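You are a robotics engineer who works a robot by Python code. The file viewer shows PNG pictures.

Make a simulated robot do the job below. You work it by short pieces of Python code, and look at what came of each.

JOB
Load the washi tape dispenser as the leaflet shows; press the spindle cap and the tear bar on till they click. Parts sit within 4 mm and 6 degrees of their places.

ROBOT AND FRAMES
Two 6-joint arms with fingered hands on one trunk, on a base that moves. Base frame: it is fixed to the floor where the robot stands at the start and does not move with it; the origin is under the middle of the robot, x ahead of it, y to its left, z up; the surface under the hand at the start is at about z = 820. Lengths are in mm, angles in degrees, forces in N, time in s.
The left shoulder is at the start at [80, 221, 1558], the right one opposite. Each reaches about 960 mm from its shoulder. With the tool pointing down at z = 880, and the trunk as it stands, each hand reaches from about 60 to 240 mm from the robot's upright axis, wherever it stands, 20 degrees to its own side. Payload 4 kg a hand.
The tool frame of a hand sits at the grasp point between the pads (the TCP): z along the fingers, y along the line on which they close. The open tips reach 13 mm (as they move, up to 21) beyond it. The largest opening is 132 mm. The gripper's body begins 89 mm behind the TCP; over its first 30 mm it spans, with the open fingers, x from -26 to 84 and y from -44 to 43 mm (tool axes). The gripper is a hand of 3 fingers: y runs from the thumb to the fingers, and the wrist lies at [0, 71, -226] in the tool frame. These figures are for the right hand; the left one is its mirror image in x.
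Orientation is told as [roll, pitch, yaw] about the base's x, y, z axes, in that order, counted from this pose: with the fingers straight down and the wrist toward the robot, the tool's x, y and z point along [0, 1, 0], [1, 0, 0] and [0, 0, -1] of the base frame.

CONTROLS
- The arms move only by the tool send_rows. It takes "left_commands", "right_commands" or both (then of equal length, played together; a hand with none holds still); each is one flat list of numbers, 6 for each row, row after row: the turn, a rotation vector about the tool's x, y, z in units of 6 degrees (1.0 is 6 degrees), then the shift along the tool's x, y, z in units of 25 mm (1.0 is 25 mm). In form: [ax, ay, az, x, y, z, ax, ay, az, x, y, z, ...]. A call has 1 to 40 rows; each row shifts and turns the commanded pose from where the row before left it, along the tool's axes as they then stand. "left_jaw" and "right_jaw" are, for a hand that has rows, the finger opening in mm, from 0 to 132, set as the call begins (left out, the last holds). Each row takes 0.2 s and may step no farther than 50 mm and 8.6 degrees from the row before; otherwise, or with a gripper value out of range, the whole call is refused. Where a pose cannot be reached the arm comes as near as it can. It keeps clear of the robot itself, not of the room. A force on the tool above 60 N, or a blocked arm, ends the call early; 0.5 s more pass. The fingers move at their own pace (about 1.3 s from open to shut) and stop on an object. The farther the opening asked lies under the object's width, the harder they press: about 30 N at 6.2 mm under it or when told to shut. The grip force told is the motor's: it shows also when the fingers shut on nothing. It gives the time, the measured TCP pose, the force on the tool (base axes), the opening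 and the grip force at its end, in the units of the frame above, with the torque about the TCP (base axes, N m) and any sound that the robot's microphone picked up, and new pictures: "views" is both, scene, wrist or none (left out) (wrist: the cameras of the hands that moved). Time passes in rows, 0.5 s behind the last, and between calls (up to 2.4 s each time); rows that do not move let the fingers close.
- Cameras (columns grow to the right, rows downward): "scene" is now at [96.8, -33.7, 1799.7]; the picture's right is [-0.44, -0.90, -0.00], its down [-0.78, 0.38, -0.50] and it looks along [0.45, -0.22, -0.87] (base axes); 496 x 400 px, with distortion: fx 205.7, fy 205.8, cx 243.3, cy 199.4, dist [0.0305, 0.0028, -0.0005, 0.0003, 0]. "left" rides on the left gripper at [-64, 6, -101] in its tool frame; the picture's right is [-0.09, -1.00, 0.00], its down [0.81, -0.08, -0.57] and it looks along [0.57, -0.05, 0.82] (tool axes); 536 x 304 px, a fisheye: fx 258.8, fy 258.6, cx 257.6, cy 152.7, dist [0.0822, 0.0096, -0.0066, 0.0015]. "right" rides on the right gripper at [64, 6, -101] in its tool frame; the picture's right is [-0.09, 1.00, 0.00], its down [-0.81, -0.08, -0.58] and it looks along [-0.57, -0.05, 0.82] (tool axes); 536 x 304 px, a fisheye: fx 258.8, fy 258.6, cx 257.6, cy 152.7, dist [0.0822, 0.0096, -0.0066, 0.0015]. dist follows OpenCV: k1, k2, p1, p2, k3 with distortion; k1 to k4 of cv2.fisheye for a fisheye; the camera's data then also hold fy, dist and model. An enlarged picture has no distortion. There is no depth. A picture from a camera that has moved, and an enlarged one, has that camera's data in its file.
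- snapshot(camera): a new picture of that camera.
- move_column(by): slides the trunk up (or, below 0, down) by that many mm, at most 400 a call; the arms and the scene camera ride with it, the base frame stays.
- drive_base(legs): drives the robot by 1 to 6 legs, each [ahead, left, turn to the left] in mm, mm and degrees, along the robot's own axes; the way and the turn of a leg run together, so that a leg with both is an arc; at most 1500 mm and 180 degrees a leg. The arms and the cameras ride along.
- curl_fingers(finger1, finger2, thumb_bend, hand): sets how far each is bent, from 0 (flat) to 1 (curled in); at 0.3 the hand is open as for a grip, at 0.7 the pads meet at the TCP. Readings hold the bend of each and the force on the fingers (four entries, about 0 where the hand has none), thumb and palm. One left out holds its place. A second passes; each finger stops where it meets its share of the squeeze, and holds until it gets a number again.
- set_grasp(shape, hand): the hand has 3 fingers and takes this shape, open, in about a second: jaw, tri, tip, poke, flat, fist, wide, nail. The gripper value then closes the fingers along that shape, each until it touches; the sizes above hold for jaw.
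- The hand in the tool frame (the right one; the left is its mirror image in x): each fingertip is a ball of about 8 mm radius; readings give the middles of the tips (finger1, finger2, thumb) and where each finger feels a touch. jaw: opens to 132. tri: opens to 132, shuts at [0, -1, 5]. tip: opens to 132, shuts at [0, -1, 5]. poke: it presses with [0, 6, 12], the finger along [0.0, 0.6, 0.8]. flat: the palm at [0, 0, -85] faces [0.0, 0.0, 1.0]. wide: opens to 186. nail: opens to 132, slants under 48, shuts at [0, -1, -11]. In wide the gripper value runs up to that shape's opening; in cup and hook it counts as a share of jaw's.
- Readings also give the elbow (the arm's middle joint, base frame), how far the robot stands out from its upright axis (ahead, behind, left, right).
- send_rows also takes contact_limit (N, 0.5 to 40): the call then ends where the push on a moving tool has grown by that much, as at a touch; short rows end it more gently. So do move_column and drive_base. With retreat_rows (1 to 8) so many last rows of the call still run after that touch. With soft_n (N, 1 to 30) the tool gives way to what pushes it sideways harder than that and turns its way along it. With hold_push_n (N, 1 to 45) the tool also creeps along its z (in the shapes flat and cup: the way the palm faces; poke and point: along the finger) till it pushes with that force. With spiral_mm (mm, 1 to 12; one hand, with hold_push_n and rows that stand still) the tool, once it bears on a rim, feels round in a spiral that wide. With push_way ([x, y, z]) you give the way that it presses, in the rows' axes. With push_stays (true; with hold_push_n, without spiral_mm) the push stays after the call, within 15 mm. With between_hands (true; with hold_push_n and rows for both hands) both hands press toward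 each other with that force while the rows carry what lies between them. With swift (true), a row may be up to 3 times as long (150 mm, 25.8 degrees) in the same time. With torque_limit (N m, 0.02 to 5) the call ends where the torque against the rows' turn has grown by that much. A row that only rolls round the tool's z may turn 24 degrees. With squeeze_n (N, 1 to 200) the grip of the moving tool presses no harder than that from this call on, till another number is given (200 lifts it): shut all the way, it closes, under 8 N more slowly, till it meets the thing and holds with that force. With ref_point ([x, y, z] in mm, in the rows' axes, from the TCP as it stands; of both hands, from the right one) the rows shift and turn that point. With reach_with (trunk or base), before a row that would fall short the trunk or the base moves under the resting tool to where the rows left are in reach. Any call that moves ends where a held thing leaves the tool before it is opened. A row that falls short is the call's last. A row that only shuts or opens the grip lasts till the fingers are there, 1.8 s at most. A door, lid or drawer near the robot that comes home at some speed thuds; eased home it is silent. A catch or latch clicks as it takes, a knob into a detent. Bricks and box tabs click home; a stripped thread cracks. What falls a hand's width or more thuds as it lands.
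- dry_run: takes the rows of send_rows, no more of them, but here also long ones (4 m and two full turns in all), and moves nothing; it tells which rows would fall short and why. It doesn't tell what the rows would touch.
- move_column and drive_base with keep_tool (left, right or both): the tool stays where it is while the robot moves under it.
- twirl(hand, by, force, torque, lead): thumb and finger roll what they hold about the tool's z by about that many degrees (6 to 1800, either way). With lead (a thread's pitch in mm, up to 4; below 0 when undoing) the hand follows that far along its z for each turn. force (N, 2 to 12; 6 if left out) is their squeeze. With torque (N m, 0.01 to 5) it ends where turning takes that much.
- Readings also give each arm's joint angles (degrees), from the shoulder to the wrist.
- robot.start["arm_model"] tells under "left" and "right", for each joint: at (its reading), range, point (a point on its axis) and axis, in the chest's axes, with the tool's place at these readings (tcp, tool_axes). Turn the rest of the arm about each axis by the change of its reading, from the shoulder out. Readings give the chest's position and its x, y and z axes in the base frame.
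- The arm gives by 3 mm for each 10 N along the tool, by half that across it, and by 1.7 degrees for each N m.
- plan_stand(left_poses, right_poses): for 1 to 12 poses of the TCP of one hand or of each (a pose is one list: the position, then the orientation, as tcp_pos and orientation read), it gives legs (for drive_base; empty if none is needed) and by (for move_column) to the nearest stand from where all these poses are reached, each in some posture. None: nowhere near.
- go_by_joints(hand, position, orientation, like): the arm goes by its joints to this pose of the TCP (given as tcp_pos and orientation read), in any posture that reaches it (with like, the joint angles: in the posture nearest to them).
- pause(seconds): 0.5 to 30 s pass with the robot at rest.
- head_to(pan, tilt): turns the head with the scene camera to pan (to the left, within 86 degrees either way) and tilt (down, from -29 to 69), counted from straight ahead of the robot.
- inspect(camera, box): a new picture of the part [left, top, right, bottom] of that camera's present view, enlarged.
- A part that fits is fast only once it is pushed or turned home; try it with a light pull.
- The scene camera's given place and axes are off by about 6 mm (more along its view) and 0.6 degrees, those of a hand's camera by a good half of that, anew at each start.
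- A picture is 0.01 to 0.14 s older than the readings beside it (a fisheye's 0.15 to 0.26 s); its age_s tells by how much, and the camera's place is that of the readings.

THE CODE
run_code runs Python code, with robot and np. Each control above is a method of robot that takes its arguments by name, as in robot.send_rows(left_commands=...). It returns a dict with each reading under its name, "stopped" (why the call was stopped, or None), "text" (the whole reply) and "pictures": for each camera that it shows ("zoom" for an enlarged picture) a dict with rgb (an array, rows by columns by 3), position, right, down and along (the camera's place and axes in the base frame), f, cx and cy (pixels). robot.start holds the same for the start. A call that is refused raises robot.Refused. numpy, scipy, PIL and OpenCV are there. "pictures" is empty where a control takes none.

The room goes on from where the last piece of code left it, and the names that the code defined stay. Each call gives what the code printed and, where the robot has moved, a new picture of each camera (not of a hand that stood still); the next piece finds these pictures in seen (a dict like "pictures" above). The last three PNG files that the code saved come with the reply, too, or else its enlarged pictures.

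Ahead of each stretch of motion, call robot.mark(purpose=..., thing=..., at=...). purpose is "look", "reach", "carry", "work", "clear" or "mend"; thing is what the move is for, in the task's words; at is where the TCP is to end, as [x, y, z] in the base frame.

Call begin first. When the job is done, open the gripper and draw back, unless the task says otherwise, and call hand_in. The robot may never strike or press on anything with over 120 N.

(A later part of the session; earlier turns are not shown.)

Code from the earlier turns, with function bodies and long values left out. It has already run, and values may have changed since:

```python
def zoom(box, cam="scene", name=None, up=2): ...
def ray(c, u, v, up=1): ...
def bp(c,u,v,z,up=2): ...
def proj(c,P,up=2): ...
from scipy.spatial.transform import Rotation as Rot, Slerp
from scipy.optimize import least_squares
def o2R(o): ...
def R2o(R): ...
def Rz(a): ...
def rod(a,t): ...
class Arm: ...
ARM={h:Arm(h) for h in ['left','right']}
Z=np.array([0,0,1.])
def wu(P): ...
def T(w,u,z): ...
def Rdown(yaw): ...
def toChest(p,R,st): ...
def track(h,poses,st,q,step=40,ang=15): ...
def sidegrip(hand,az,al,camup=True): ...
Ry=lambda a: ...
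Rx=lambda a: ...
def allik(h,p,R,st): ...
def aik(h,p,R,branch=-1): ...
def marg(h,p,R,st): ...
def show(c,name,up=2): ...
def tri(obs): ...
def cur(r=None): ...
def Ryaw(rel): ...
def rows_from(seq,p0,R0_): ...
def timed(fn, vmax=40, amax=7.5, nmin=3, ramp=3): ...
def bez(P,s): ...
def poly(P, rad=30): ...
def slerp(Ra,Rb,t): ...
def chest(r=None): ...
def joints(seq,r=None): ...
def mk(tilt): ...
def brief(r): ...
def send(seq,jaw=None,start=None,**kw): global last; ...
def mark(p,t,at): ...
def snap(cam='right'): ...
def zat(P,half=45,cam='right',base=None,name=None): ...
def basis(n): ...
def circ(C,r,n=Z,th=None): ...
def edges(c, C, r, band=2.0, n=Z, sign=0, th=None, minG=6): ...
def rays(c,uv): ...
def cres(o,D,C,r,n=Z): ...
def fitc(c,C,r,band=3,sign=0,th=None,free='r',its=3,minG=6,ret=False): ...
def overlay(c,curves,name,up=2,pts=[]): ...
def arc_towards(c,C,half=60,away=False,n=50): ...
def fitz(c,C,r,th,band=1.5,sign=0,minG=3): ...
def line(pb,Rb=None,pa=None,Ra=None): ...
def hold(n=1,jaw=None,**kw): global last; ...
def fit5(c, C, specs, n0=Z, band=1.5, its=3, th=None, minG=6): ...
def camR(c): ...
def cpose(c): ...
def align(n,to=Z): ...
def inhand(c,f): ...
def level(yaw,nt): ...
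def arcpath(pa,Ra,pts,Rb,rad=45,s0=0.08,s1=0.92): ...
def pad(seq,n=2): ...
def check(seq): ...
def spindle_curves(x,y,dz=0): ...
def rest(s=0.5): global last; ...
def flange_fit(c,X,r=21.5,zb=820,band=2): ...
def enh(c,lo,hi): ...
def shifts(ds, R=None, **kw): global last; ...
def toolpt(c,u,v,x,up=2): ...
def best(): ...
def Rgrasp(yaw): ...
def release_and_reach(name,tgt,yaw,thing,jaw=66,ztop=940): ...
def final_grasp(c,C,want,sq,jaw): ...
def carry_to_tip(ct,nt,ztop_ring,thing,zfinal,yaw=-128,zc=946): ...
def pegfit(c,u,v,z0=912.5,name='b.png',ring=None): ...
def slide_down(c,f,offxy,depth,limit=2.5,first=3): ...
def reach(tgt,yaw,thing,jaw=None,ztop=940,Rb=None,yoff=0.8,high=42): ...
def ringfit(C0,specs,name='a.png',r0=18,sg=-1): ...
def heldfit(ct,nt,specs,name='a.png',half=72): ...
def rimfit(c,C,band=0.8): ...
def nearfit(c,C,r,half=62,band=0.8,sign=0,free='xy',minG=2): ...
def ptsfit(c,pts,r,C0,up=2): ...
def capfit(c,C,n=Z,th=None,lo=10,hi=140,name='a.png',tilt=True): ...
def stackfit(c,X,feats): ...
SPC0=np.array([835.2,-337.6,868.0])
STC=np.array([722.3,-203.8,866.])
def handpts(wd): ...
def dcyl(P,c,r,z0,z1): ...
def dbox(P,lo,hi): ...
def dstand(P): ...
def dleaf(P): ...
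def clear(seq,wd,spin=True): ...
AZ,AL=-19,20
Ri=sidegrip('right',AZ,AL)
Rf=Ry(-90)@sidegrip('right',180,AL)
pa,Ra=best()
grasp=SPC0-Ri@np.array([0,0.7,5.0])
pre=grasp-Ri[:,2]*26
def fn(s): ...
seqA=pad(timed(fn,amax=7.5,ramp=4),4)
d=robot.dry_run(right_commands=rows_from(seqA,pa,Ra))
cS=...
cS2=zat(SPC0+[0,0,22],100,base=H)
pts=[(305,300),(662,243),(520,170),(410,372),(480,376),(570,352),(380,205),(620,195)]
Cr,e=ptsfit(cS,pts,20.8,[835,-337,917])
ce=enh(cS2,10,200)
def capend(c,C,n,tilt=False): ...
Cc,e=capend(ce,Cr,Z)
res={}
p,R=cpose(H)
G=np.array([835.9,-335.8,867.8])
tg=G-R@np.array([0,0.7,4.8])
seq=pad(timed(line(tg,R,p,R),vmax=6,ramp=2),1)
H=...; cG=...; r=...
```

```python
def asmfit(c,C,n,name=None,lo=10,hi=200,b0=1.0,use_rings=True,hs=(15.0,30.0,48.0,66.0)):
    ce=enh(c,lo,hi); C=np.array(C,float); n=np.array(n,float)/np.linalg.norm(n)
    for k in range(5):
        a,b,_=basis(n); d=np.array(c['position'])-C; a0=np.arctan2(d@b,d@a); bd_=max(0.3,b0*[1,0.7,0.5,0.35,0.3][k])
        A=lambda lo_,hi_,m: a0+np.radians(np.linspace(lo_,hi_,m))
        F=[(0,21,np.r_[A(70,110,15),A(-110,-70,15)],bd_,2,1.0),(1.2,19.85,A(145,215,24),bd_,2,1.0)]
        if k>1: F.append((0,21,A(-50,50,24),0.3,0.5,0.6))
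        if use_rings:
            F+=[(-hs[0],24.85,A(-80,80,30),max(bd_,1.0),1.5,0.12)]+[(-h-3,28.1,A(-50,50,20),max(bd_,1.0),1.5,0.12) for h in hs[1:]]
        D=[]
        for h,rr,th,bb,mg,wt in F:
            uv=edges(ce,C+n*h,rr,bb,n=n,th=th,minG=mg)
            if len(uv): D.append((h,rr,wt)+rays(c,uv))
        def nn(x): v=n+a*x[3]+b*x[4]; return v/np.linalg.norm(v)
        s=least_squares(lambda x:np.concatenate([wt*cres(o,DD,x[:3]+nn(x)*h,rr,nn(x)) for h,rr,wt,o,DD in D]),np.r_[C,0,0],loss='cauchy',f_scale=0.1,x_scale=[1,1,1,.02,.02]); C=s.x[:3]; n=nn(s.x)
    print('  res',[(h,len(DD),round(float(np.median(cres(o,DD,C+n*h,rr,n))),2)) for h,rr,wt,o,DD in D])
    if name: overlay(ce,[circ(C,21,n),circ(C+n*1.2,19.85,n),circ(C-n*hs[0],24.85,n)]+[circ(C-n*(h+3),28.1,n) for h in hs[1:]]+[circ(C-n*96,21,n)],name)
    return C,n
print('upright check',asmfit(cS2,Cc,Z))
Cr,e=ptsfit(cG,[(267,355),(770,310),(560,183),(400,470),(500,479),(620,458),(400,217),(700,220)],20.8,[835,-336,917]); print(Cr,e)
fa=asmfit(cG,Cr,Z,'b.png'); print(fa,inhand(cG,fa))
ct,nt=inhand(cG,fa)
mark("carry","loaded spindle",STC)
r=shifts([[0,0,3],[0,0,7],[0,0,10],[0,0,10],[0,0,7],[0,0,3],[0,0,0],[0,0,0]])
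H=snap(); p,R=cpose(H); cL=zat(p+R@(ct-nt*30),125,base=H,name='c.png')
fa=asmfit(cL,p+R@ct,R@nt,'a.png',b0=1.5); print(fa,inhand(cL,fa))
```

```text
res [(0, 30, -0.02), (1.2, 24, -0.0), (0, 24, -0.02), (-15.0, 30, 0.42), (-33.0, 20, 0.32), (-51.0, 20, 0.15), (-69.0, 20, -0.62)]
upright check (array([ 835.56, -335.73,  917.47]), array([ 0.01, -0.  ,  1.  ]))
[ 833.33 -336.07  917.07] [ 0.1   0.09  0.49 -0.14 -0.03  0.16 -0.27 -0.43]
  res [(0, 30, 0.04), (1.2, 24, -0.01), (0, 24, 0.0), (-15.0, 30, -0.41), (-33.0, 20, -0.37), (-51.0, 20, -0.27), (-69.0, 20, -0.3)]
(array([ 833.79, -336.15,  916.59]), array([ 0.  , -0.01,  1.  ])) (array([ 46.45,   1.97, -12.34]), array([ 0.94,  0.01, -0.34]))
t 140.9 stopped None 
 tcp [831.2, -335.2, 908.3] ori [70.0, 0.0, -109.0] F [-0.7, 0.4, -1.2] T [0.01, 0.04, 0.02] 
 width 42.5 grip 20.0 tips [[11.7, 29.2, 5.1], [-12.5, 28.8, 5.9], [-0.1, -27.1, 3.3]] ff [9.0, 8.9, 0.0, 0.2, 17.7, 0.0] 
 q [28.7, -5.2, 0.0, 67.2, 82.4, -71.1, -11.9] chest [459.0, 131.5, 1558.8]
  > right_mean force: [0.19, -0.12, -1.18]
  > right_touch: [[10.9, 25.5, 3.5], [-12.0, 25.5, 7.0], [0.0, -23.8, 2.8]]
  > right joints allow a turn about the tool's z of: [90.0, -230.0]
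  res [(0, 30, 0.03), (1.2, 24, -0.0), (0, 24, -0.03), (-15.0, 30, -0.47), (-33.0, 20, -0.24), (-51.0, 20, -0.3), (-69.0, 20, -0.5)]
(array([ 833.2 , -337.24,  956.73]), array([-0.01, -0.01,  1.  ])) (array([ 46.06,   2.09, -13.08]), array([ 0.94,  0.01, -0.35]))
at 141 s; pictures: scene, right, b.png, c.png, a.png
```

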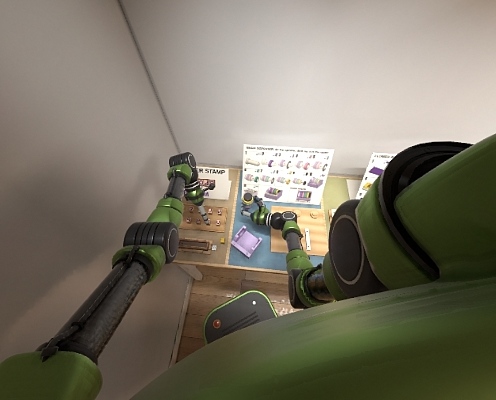

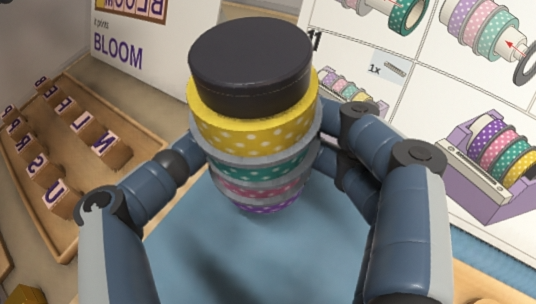

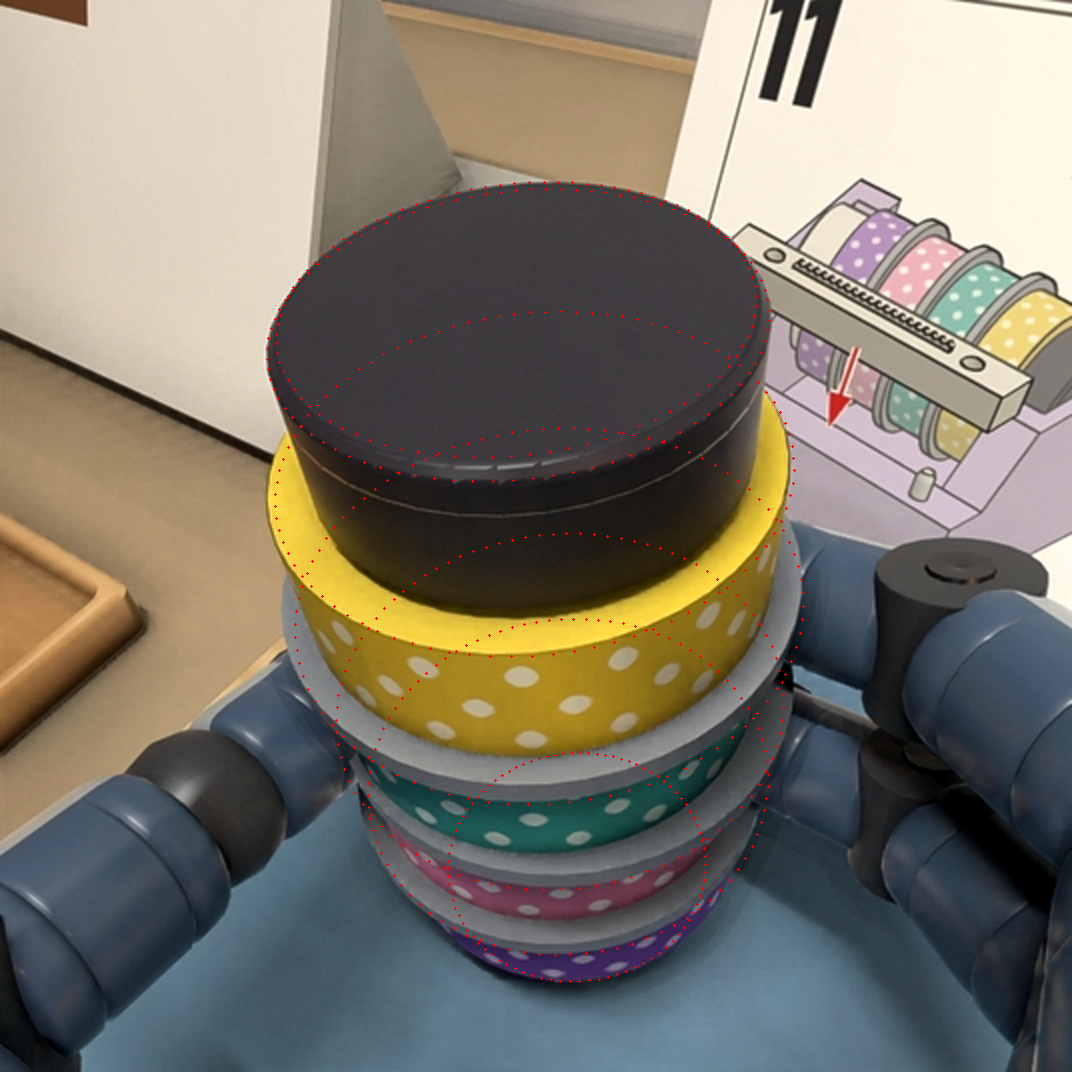

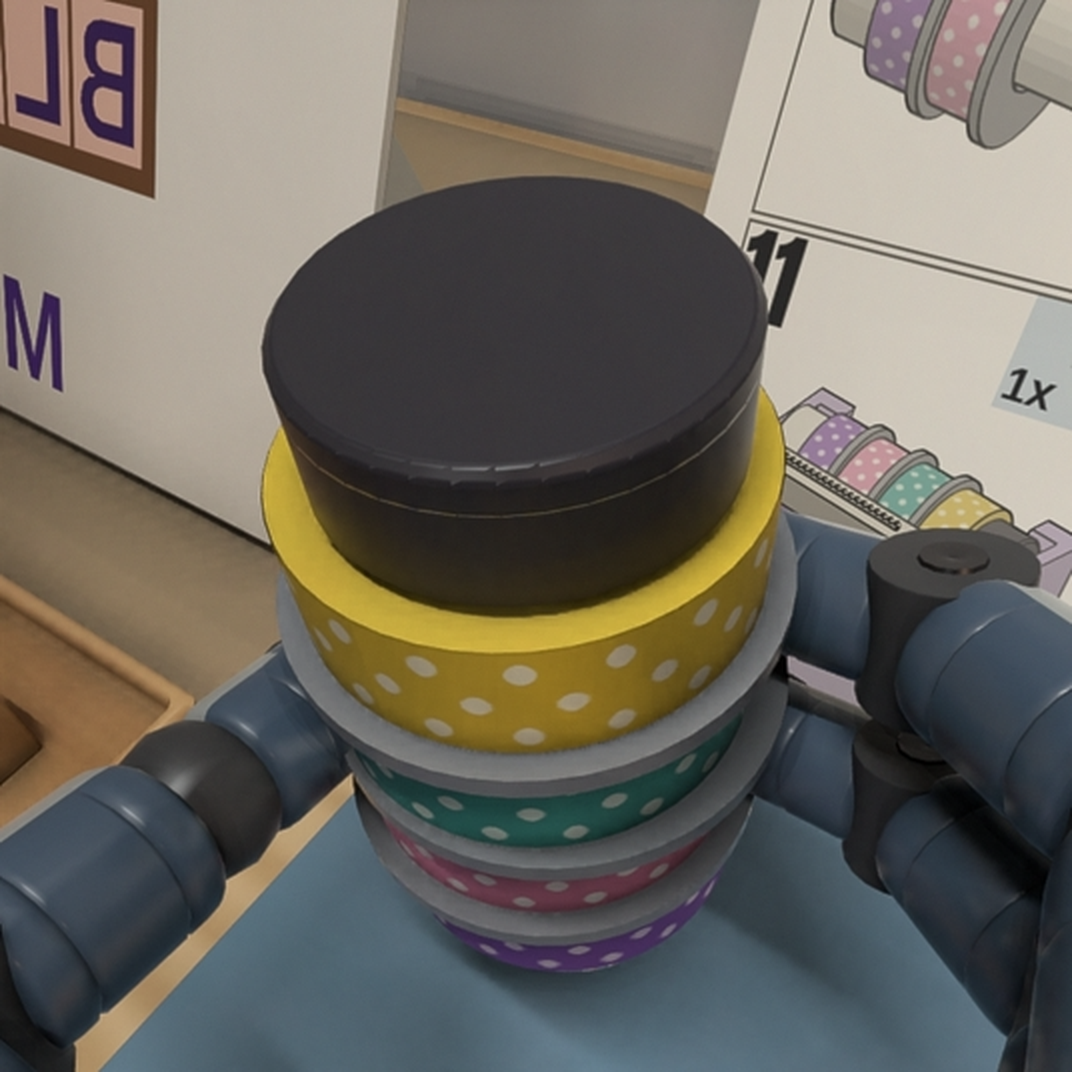

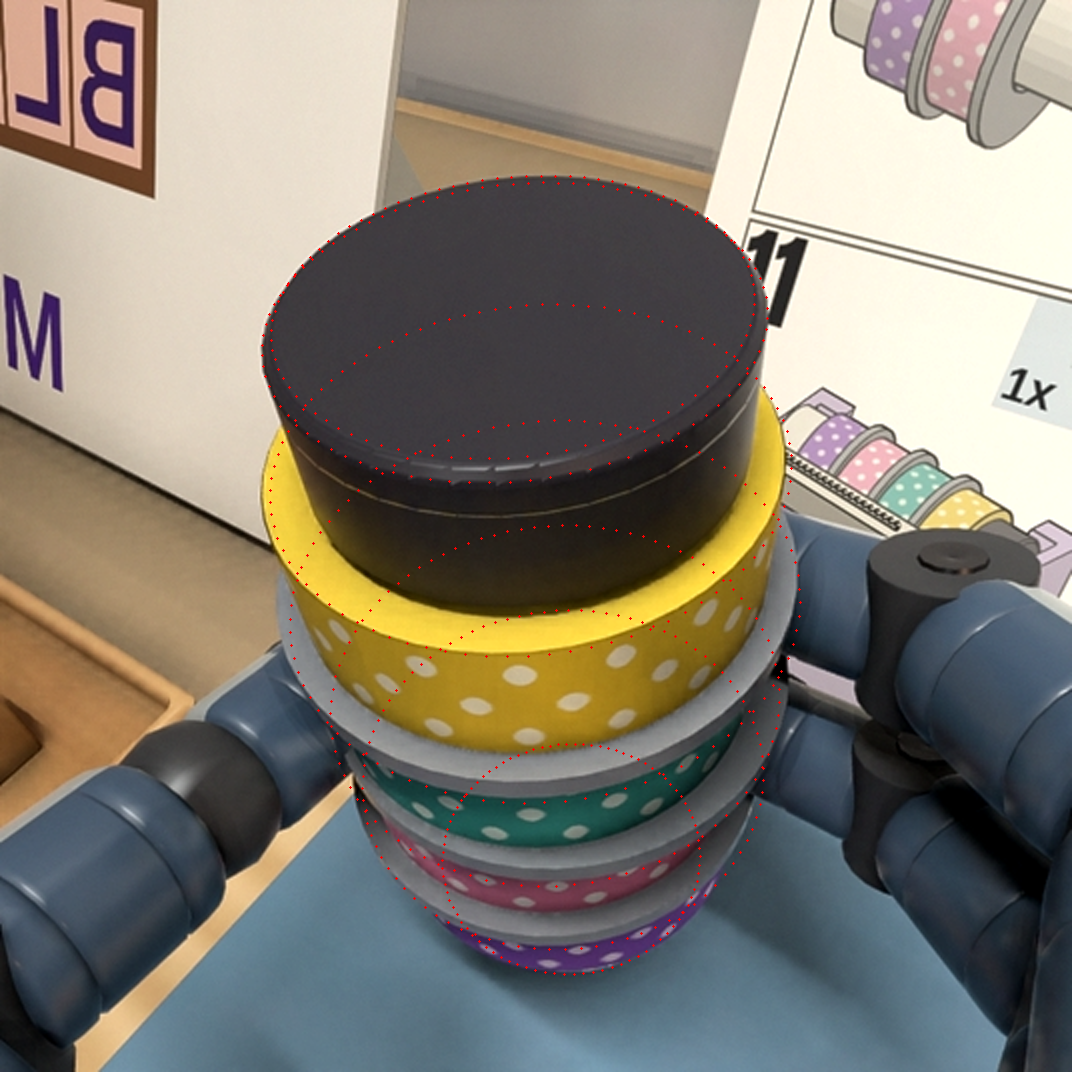

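```python
ct,nt=inhand(cL,fa)
AXS=np.array([-1,-0.008,0.]); AXS/=np.linalg.norm(AXS)
Rf2=align(Rf@nt,AXS)@Rf
mid_t=ct-nt*47.3   # middle of the whole spindle, in the tool
pa,Ra=best(); pb=np.array([722.3,-203.8,908])-Rf2@mid_t
cch,Rc=chest()
qi=joints([(pa,Ra)])[-1,:6]
qf=aik('right',Rc.T@(pb+[0,0,30]-cch),Rc.T@Rf2); qf,_=ARM['right'].ik(Rc.T@(pb+[0,0,30]-cch),Rc.T@Rf2,qf); print(qi,qf)
def Rq(t):
    q=qi+(qf-qi)*t; q[4]+=8*np.sin(np.pi*t); return Rc@ARM['right'].fk(q)[1]
print(np.degrees(Rot.from_matrix(Rq(0).T@Ra).magnitude()),np.degrees(Rot.from_matrix(Rq(1).T@Rf2).magnitude()))
P=[pa,pa+[-5,5,38],np.array([pb[0]+8,pb[1]-8,pb[2]+42]),pb]
path=poly(P,30)
seqB=pad(timed(lambda s:(path(s),Rq(float(np.clip(s/0.86,0,1)))),amax=7.0,vmax=12,ramp=4),4)
J=check(seqB); print(clear(seqB,50,False).min(0))
def spin_clear(p,R):
    pts=np.vstack([circ(p+R@(ct-nt*h),rr,R@nt,np.linspace(0,6.28,24)) for h,rr in [(-1,21),(30,28),(66,28),(96,21)]])
    return dstand(pts).min(),dleaf(pts).min(),pts[:,2].min()
print(np.array([spin_clear(*x) for x in seqB]).min(0), np.array([spin_clear(*x)[0] for x in seqB]))
d=robot.dry_run(right_commands=rows_from(seqB,pa,Ra)); print(d['text'])
```

```text
[ 28.82  -4.67  66.22  82.53 -71.24 -12.2 ] [-14.65 -25.97 113.63 -39.37 -65.2  -84.31]
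3.3501235455010845e-05 0.0009178573343721256
rows 38 margins [77.82 40.91 32.89 82.91 37.09 82.47] err 0.015543213268913673 min|q6| 61.56705464816591
[99.   30.87 64.2  61.69]
[  9.    51.84 861.83] [87.08 87.59 88.59 90.27 92.02 92.51 91.56 89.68 85.54 79.97 74.35 69.08 64.27 59.65 56.   52.39 49.97 47.53 45.84 44.57 43.74 43.93 45.02 46.36 45.76 45.27
 43.93 41.65 38.46 34.17 26.18 17.59 11.86  9.    9.    9.    9.    9.  ]
every row is in reach
right fingertips at the last pose, as now bent (base frame): [[712.0, -176.0, 902.0], [735.0, -175.0, 911.0], [724.0, -232.0, 908.0]]
at 141 s; pictures: scene
```

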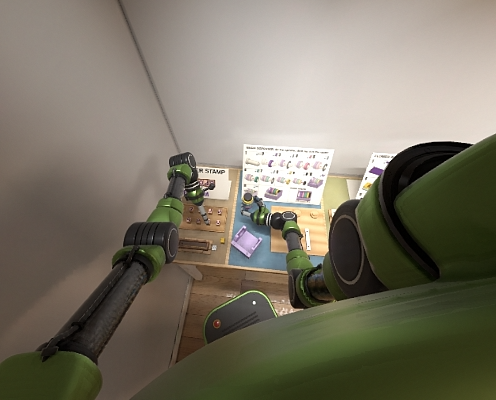

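```python
r=send(seqB,start=(pa,Ra))
H=snap(); p,R=cpose(H); print(pb,p)
cT=zat(p+R@(ct-nt*20),150,base=H,name='a.png')
cs1=zoom([224,222,270,262],name='b.png'); show(H,'c.png')
```

```text
t 148.6 stopped stopped in row 37 (right hand): the held thing left the tool; the commanded pose is now the measured one 
 tcp [723.9, -203.6, 913.0] ori [-20.4, -0.2, 91.7] F [-0.3, -0.2, 0.4] T [0.01, 0.01, 0.0] 
 width 38.0 grip 0.0 tips [[11.9, 29.6, 6.4], [-11.9, 26.7, 4.9], [0.0, -27.5, 3.7]] ff [0.1, 0.0, 0.1, 0.0, 0.1, 0.0] 
 q [-15.2, -25.5, 0.0, 108.6, -40.8, -61.8, -80.9] chest [458.3, 132.0, 1558.8]
  > right_mean force: [0.82, 0.23, 1.35]
  > right joints allow a turn about the tool's z of: [290.0, -40.0]
  > stopped in row 37 (right hand): the held thing left the tool; the commanded pose is now the measured one
[ 722.77 -205.18  911.75] [ 722.37 -204.08  912.85]
at 149 s; pictures: scene, right, a.png, b.png, c.png
```

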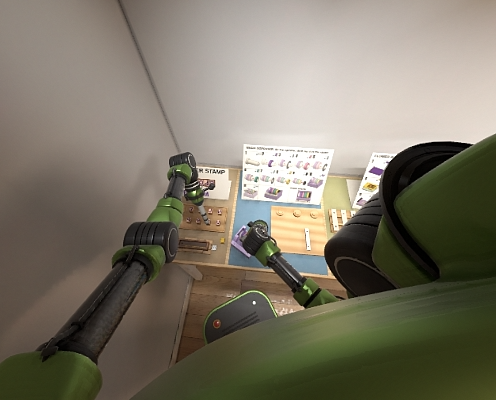

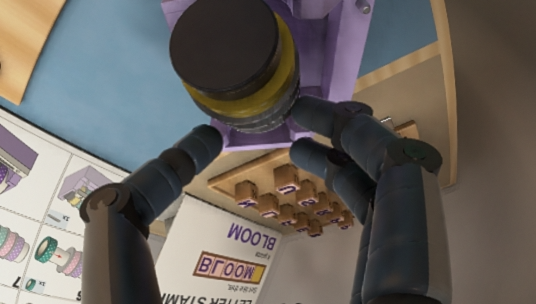

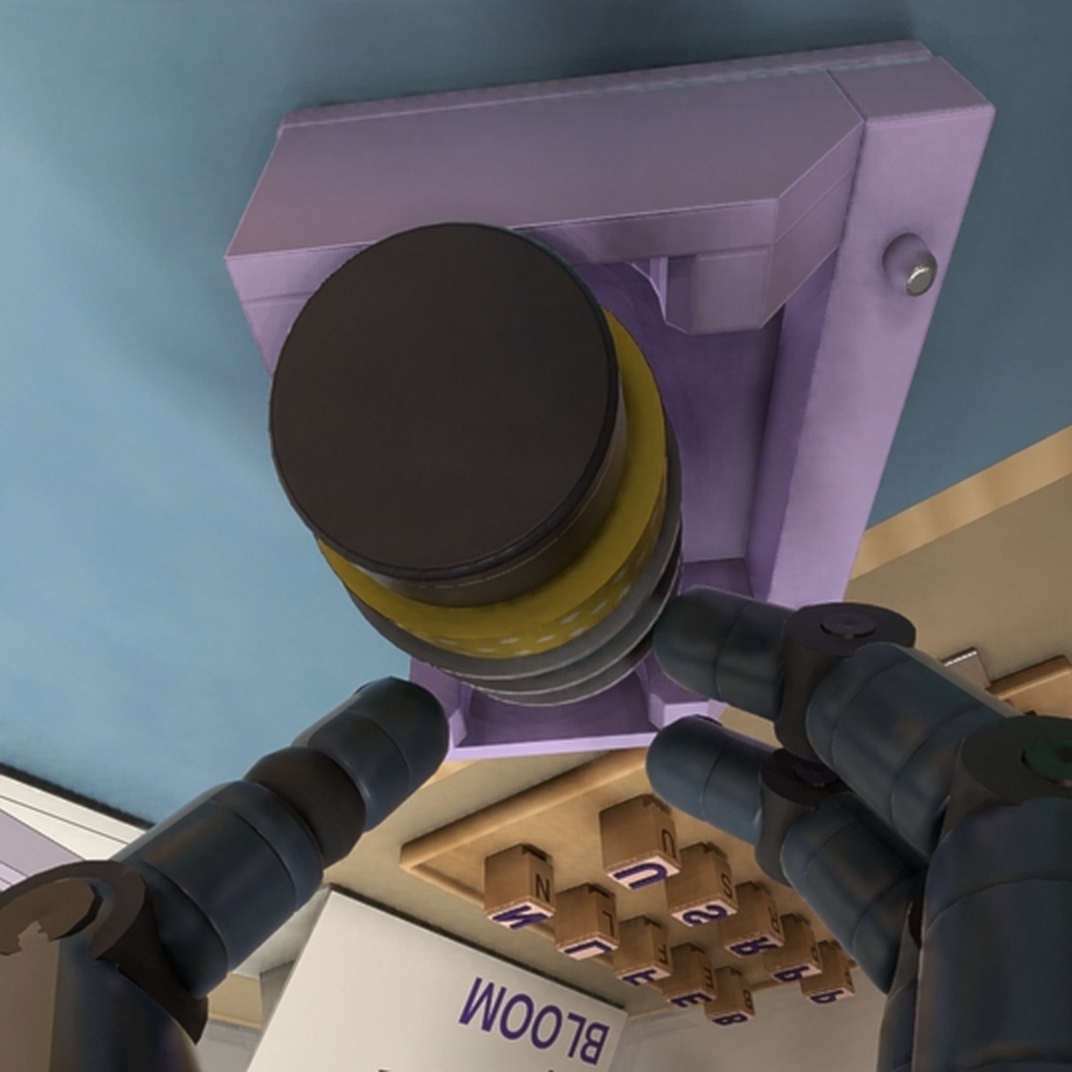

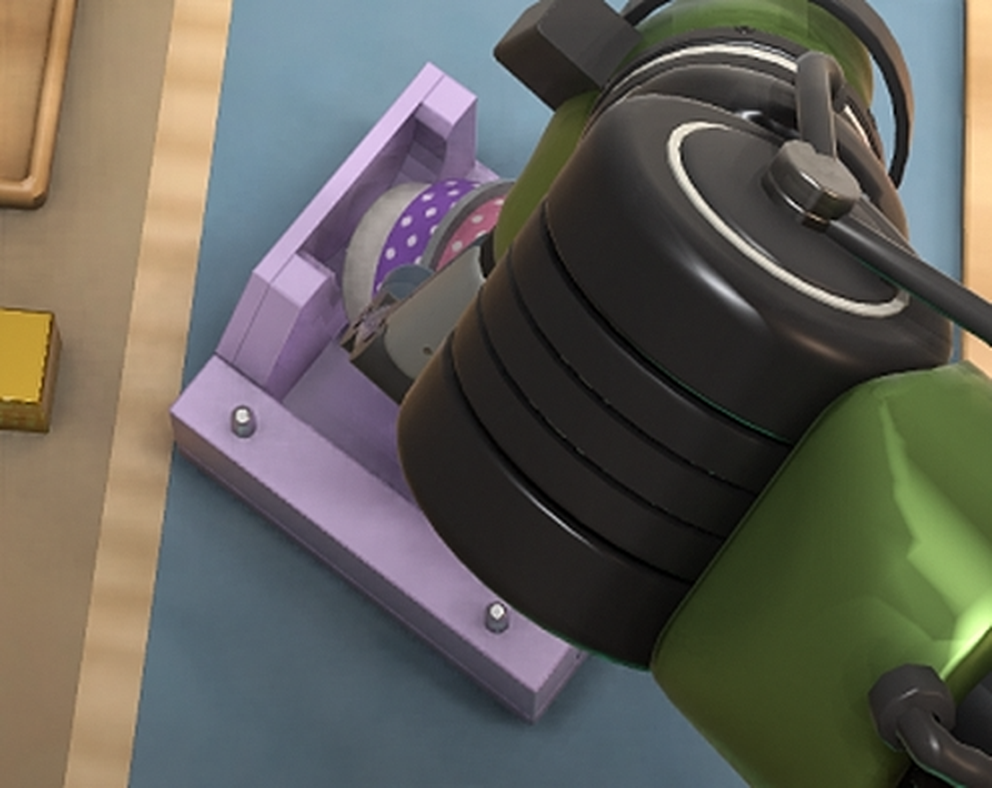

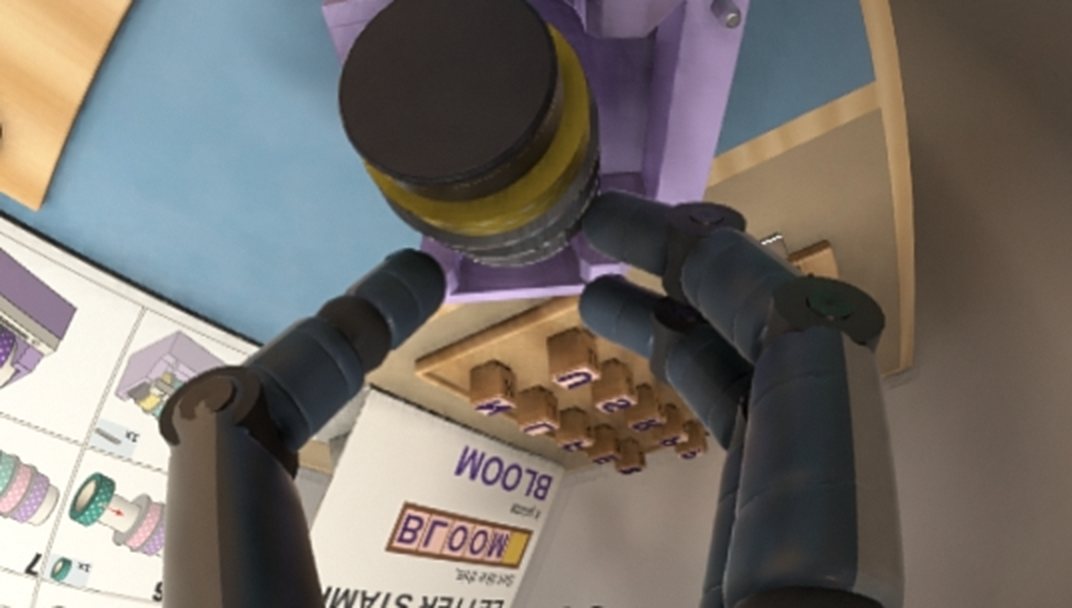

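```python
r=rest(0.5)
H=snap(); p,R=cpose(H); print(p)
cT=zat(np.array([690,-204,885.]),135,base=H,name='a.png')
cs1=zoom([224,222,258,252],name='b.png')
Hl=snap('left'); print(proj(Hl,[760,-204,870],1))
cl=zat([760,-204,865],60,cam='left',base=Hl,name='c.png')
```

```text
t 149.1 stopped None 
 tcp [723.9, -203.5, 913.1] ori [-20.4, -0.2, 91.7] F [0.1, -0.5, 0.2] T [0.02, 0.02, -0.04] 
 width 38.6 grip 0.0 tips [[12.1, 26.8, 5.0], [-11.4, 26.9, 4.9], [-0.4, -28.0, 4.3]] ff [0.1, 0.1, 0.0, 0.0, 0.1, 0.1] 
 q [-15.2, -25.5, 0.0, 108.6, -40.8, -61.8, -80.9] chest [458.3, 132.3, 1558.8]
  > right_mean force: [-0.05, -0.12, -0.06]
[ 722.38 -203.88  913.06]
[[452.39 -55.59]]
at 149 s; pictures: scene, a.png, b.png, c.png
```

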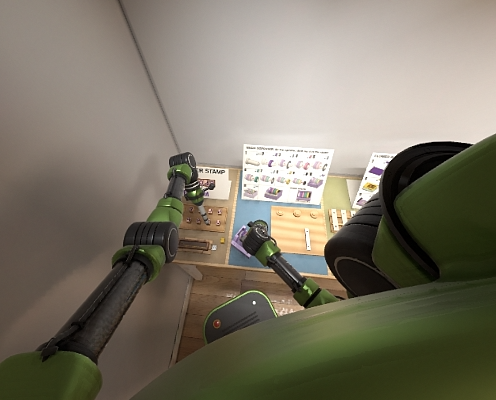

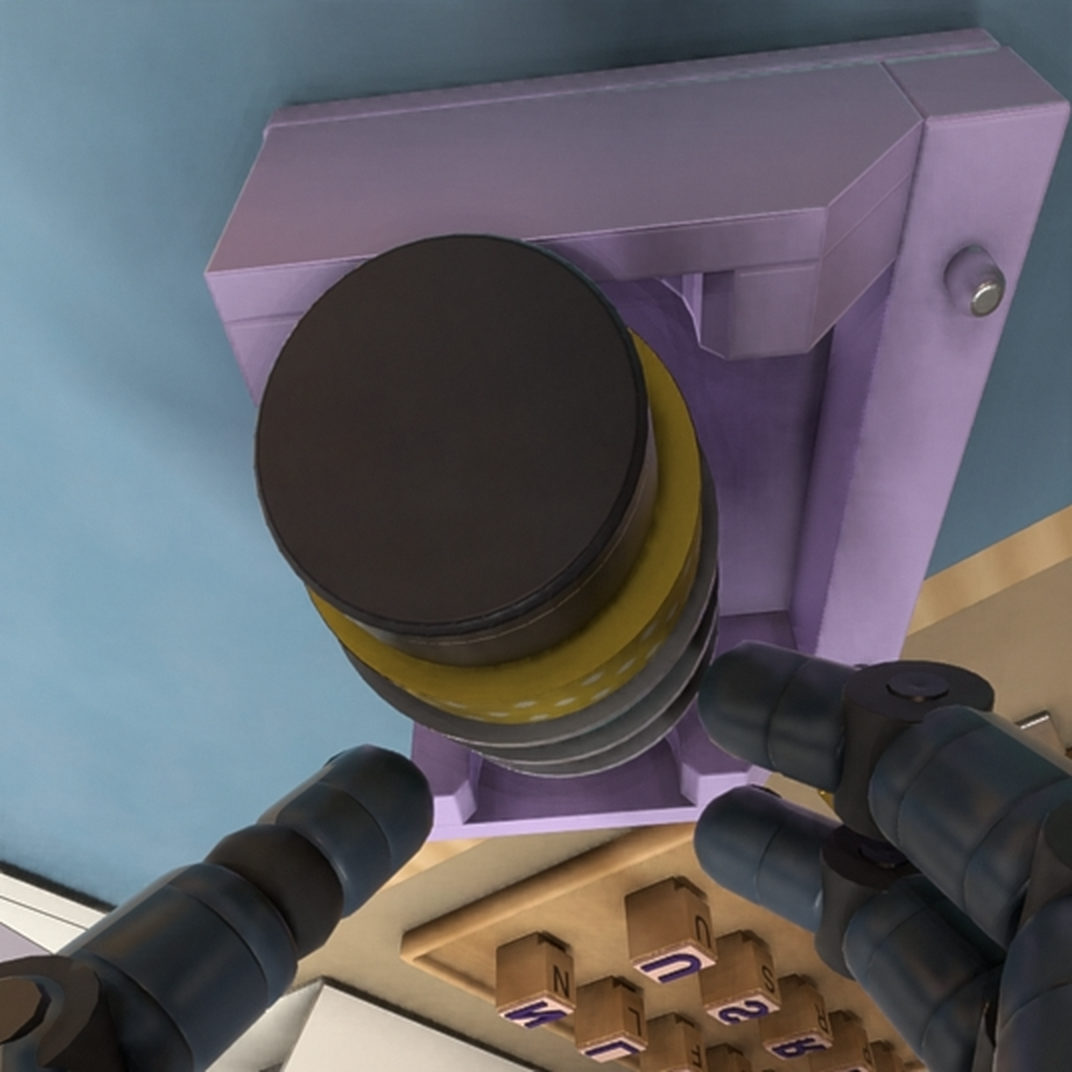

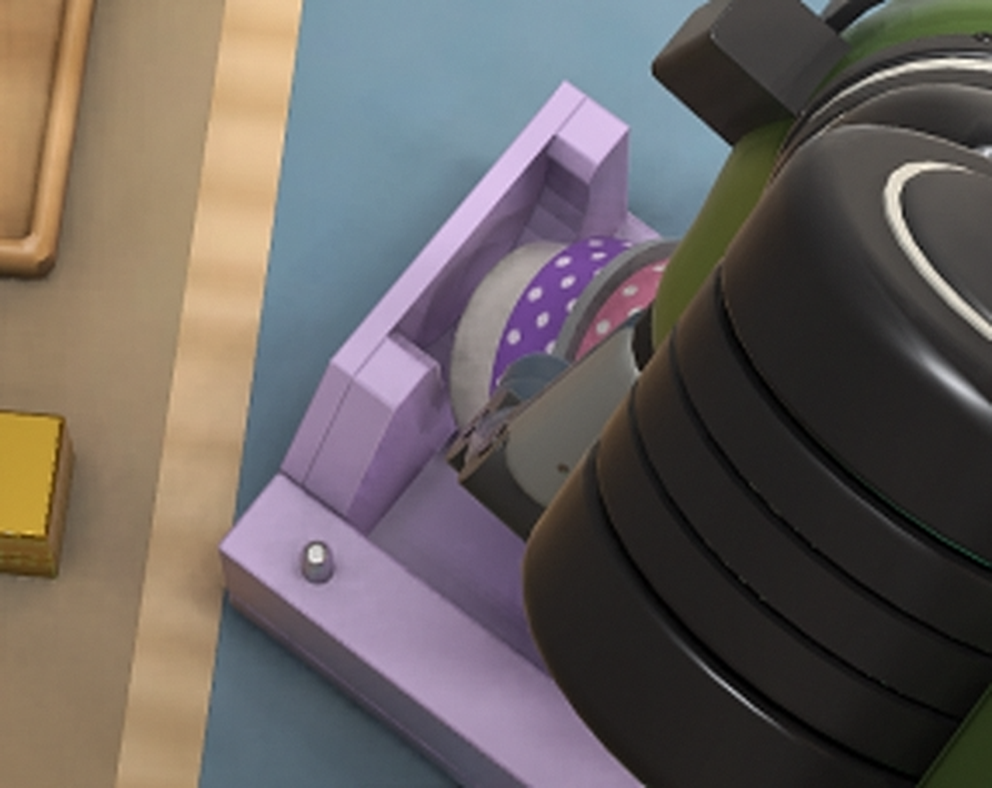

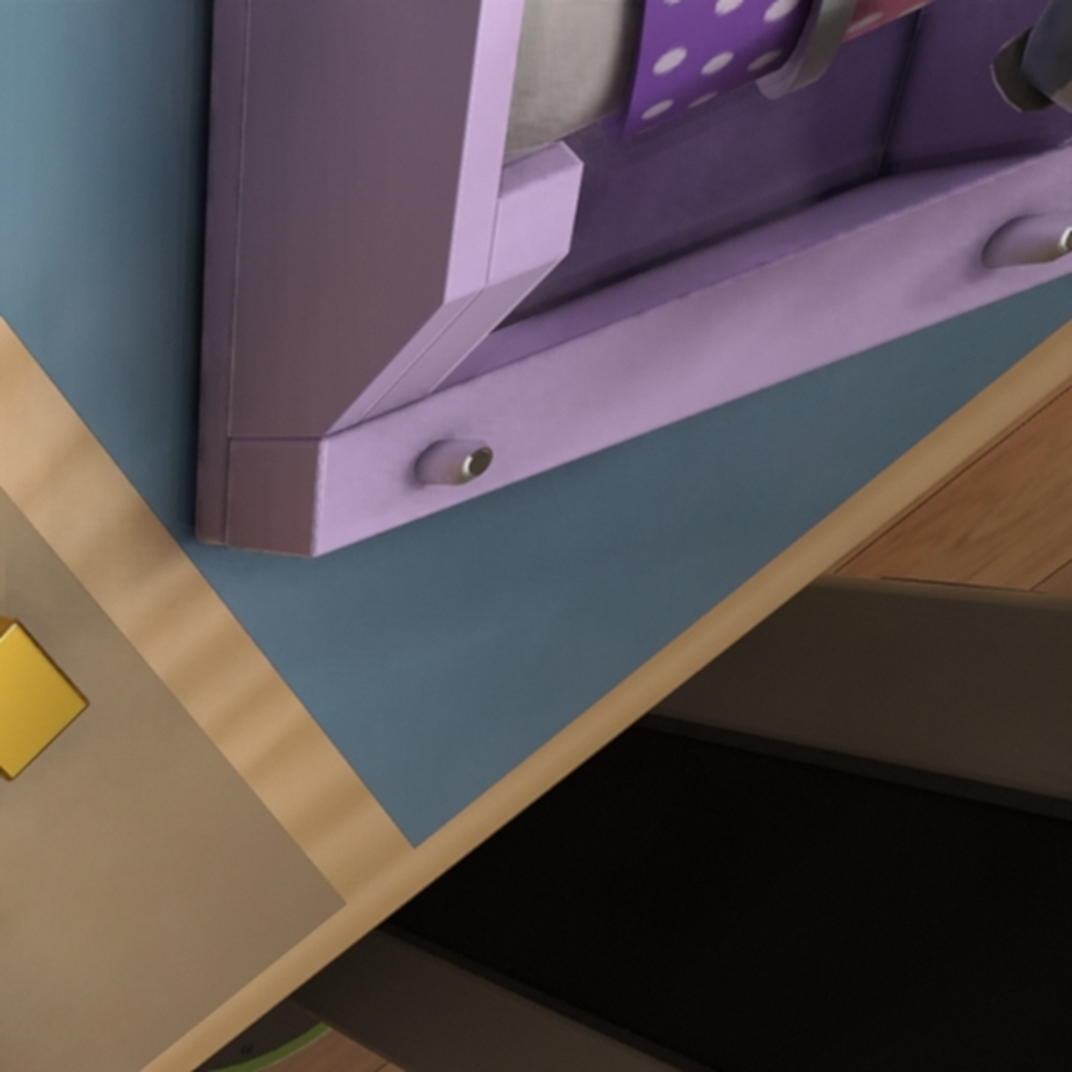

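```python
cT2=zat(np.array([765,-204,872.]),60,base=H,name='a.png')
cT3=zat(np.array([680,-165,868.]),70,base=H,name='b.png')
Hm=cT
cl2=zoom([400,0,520,70],'left',name='c.png')
```

```text
at 149 s; pictures: a.png, b.png, c.png
```

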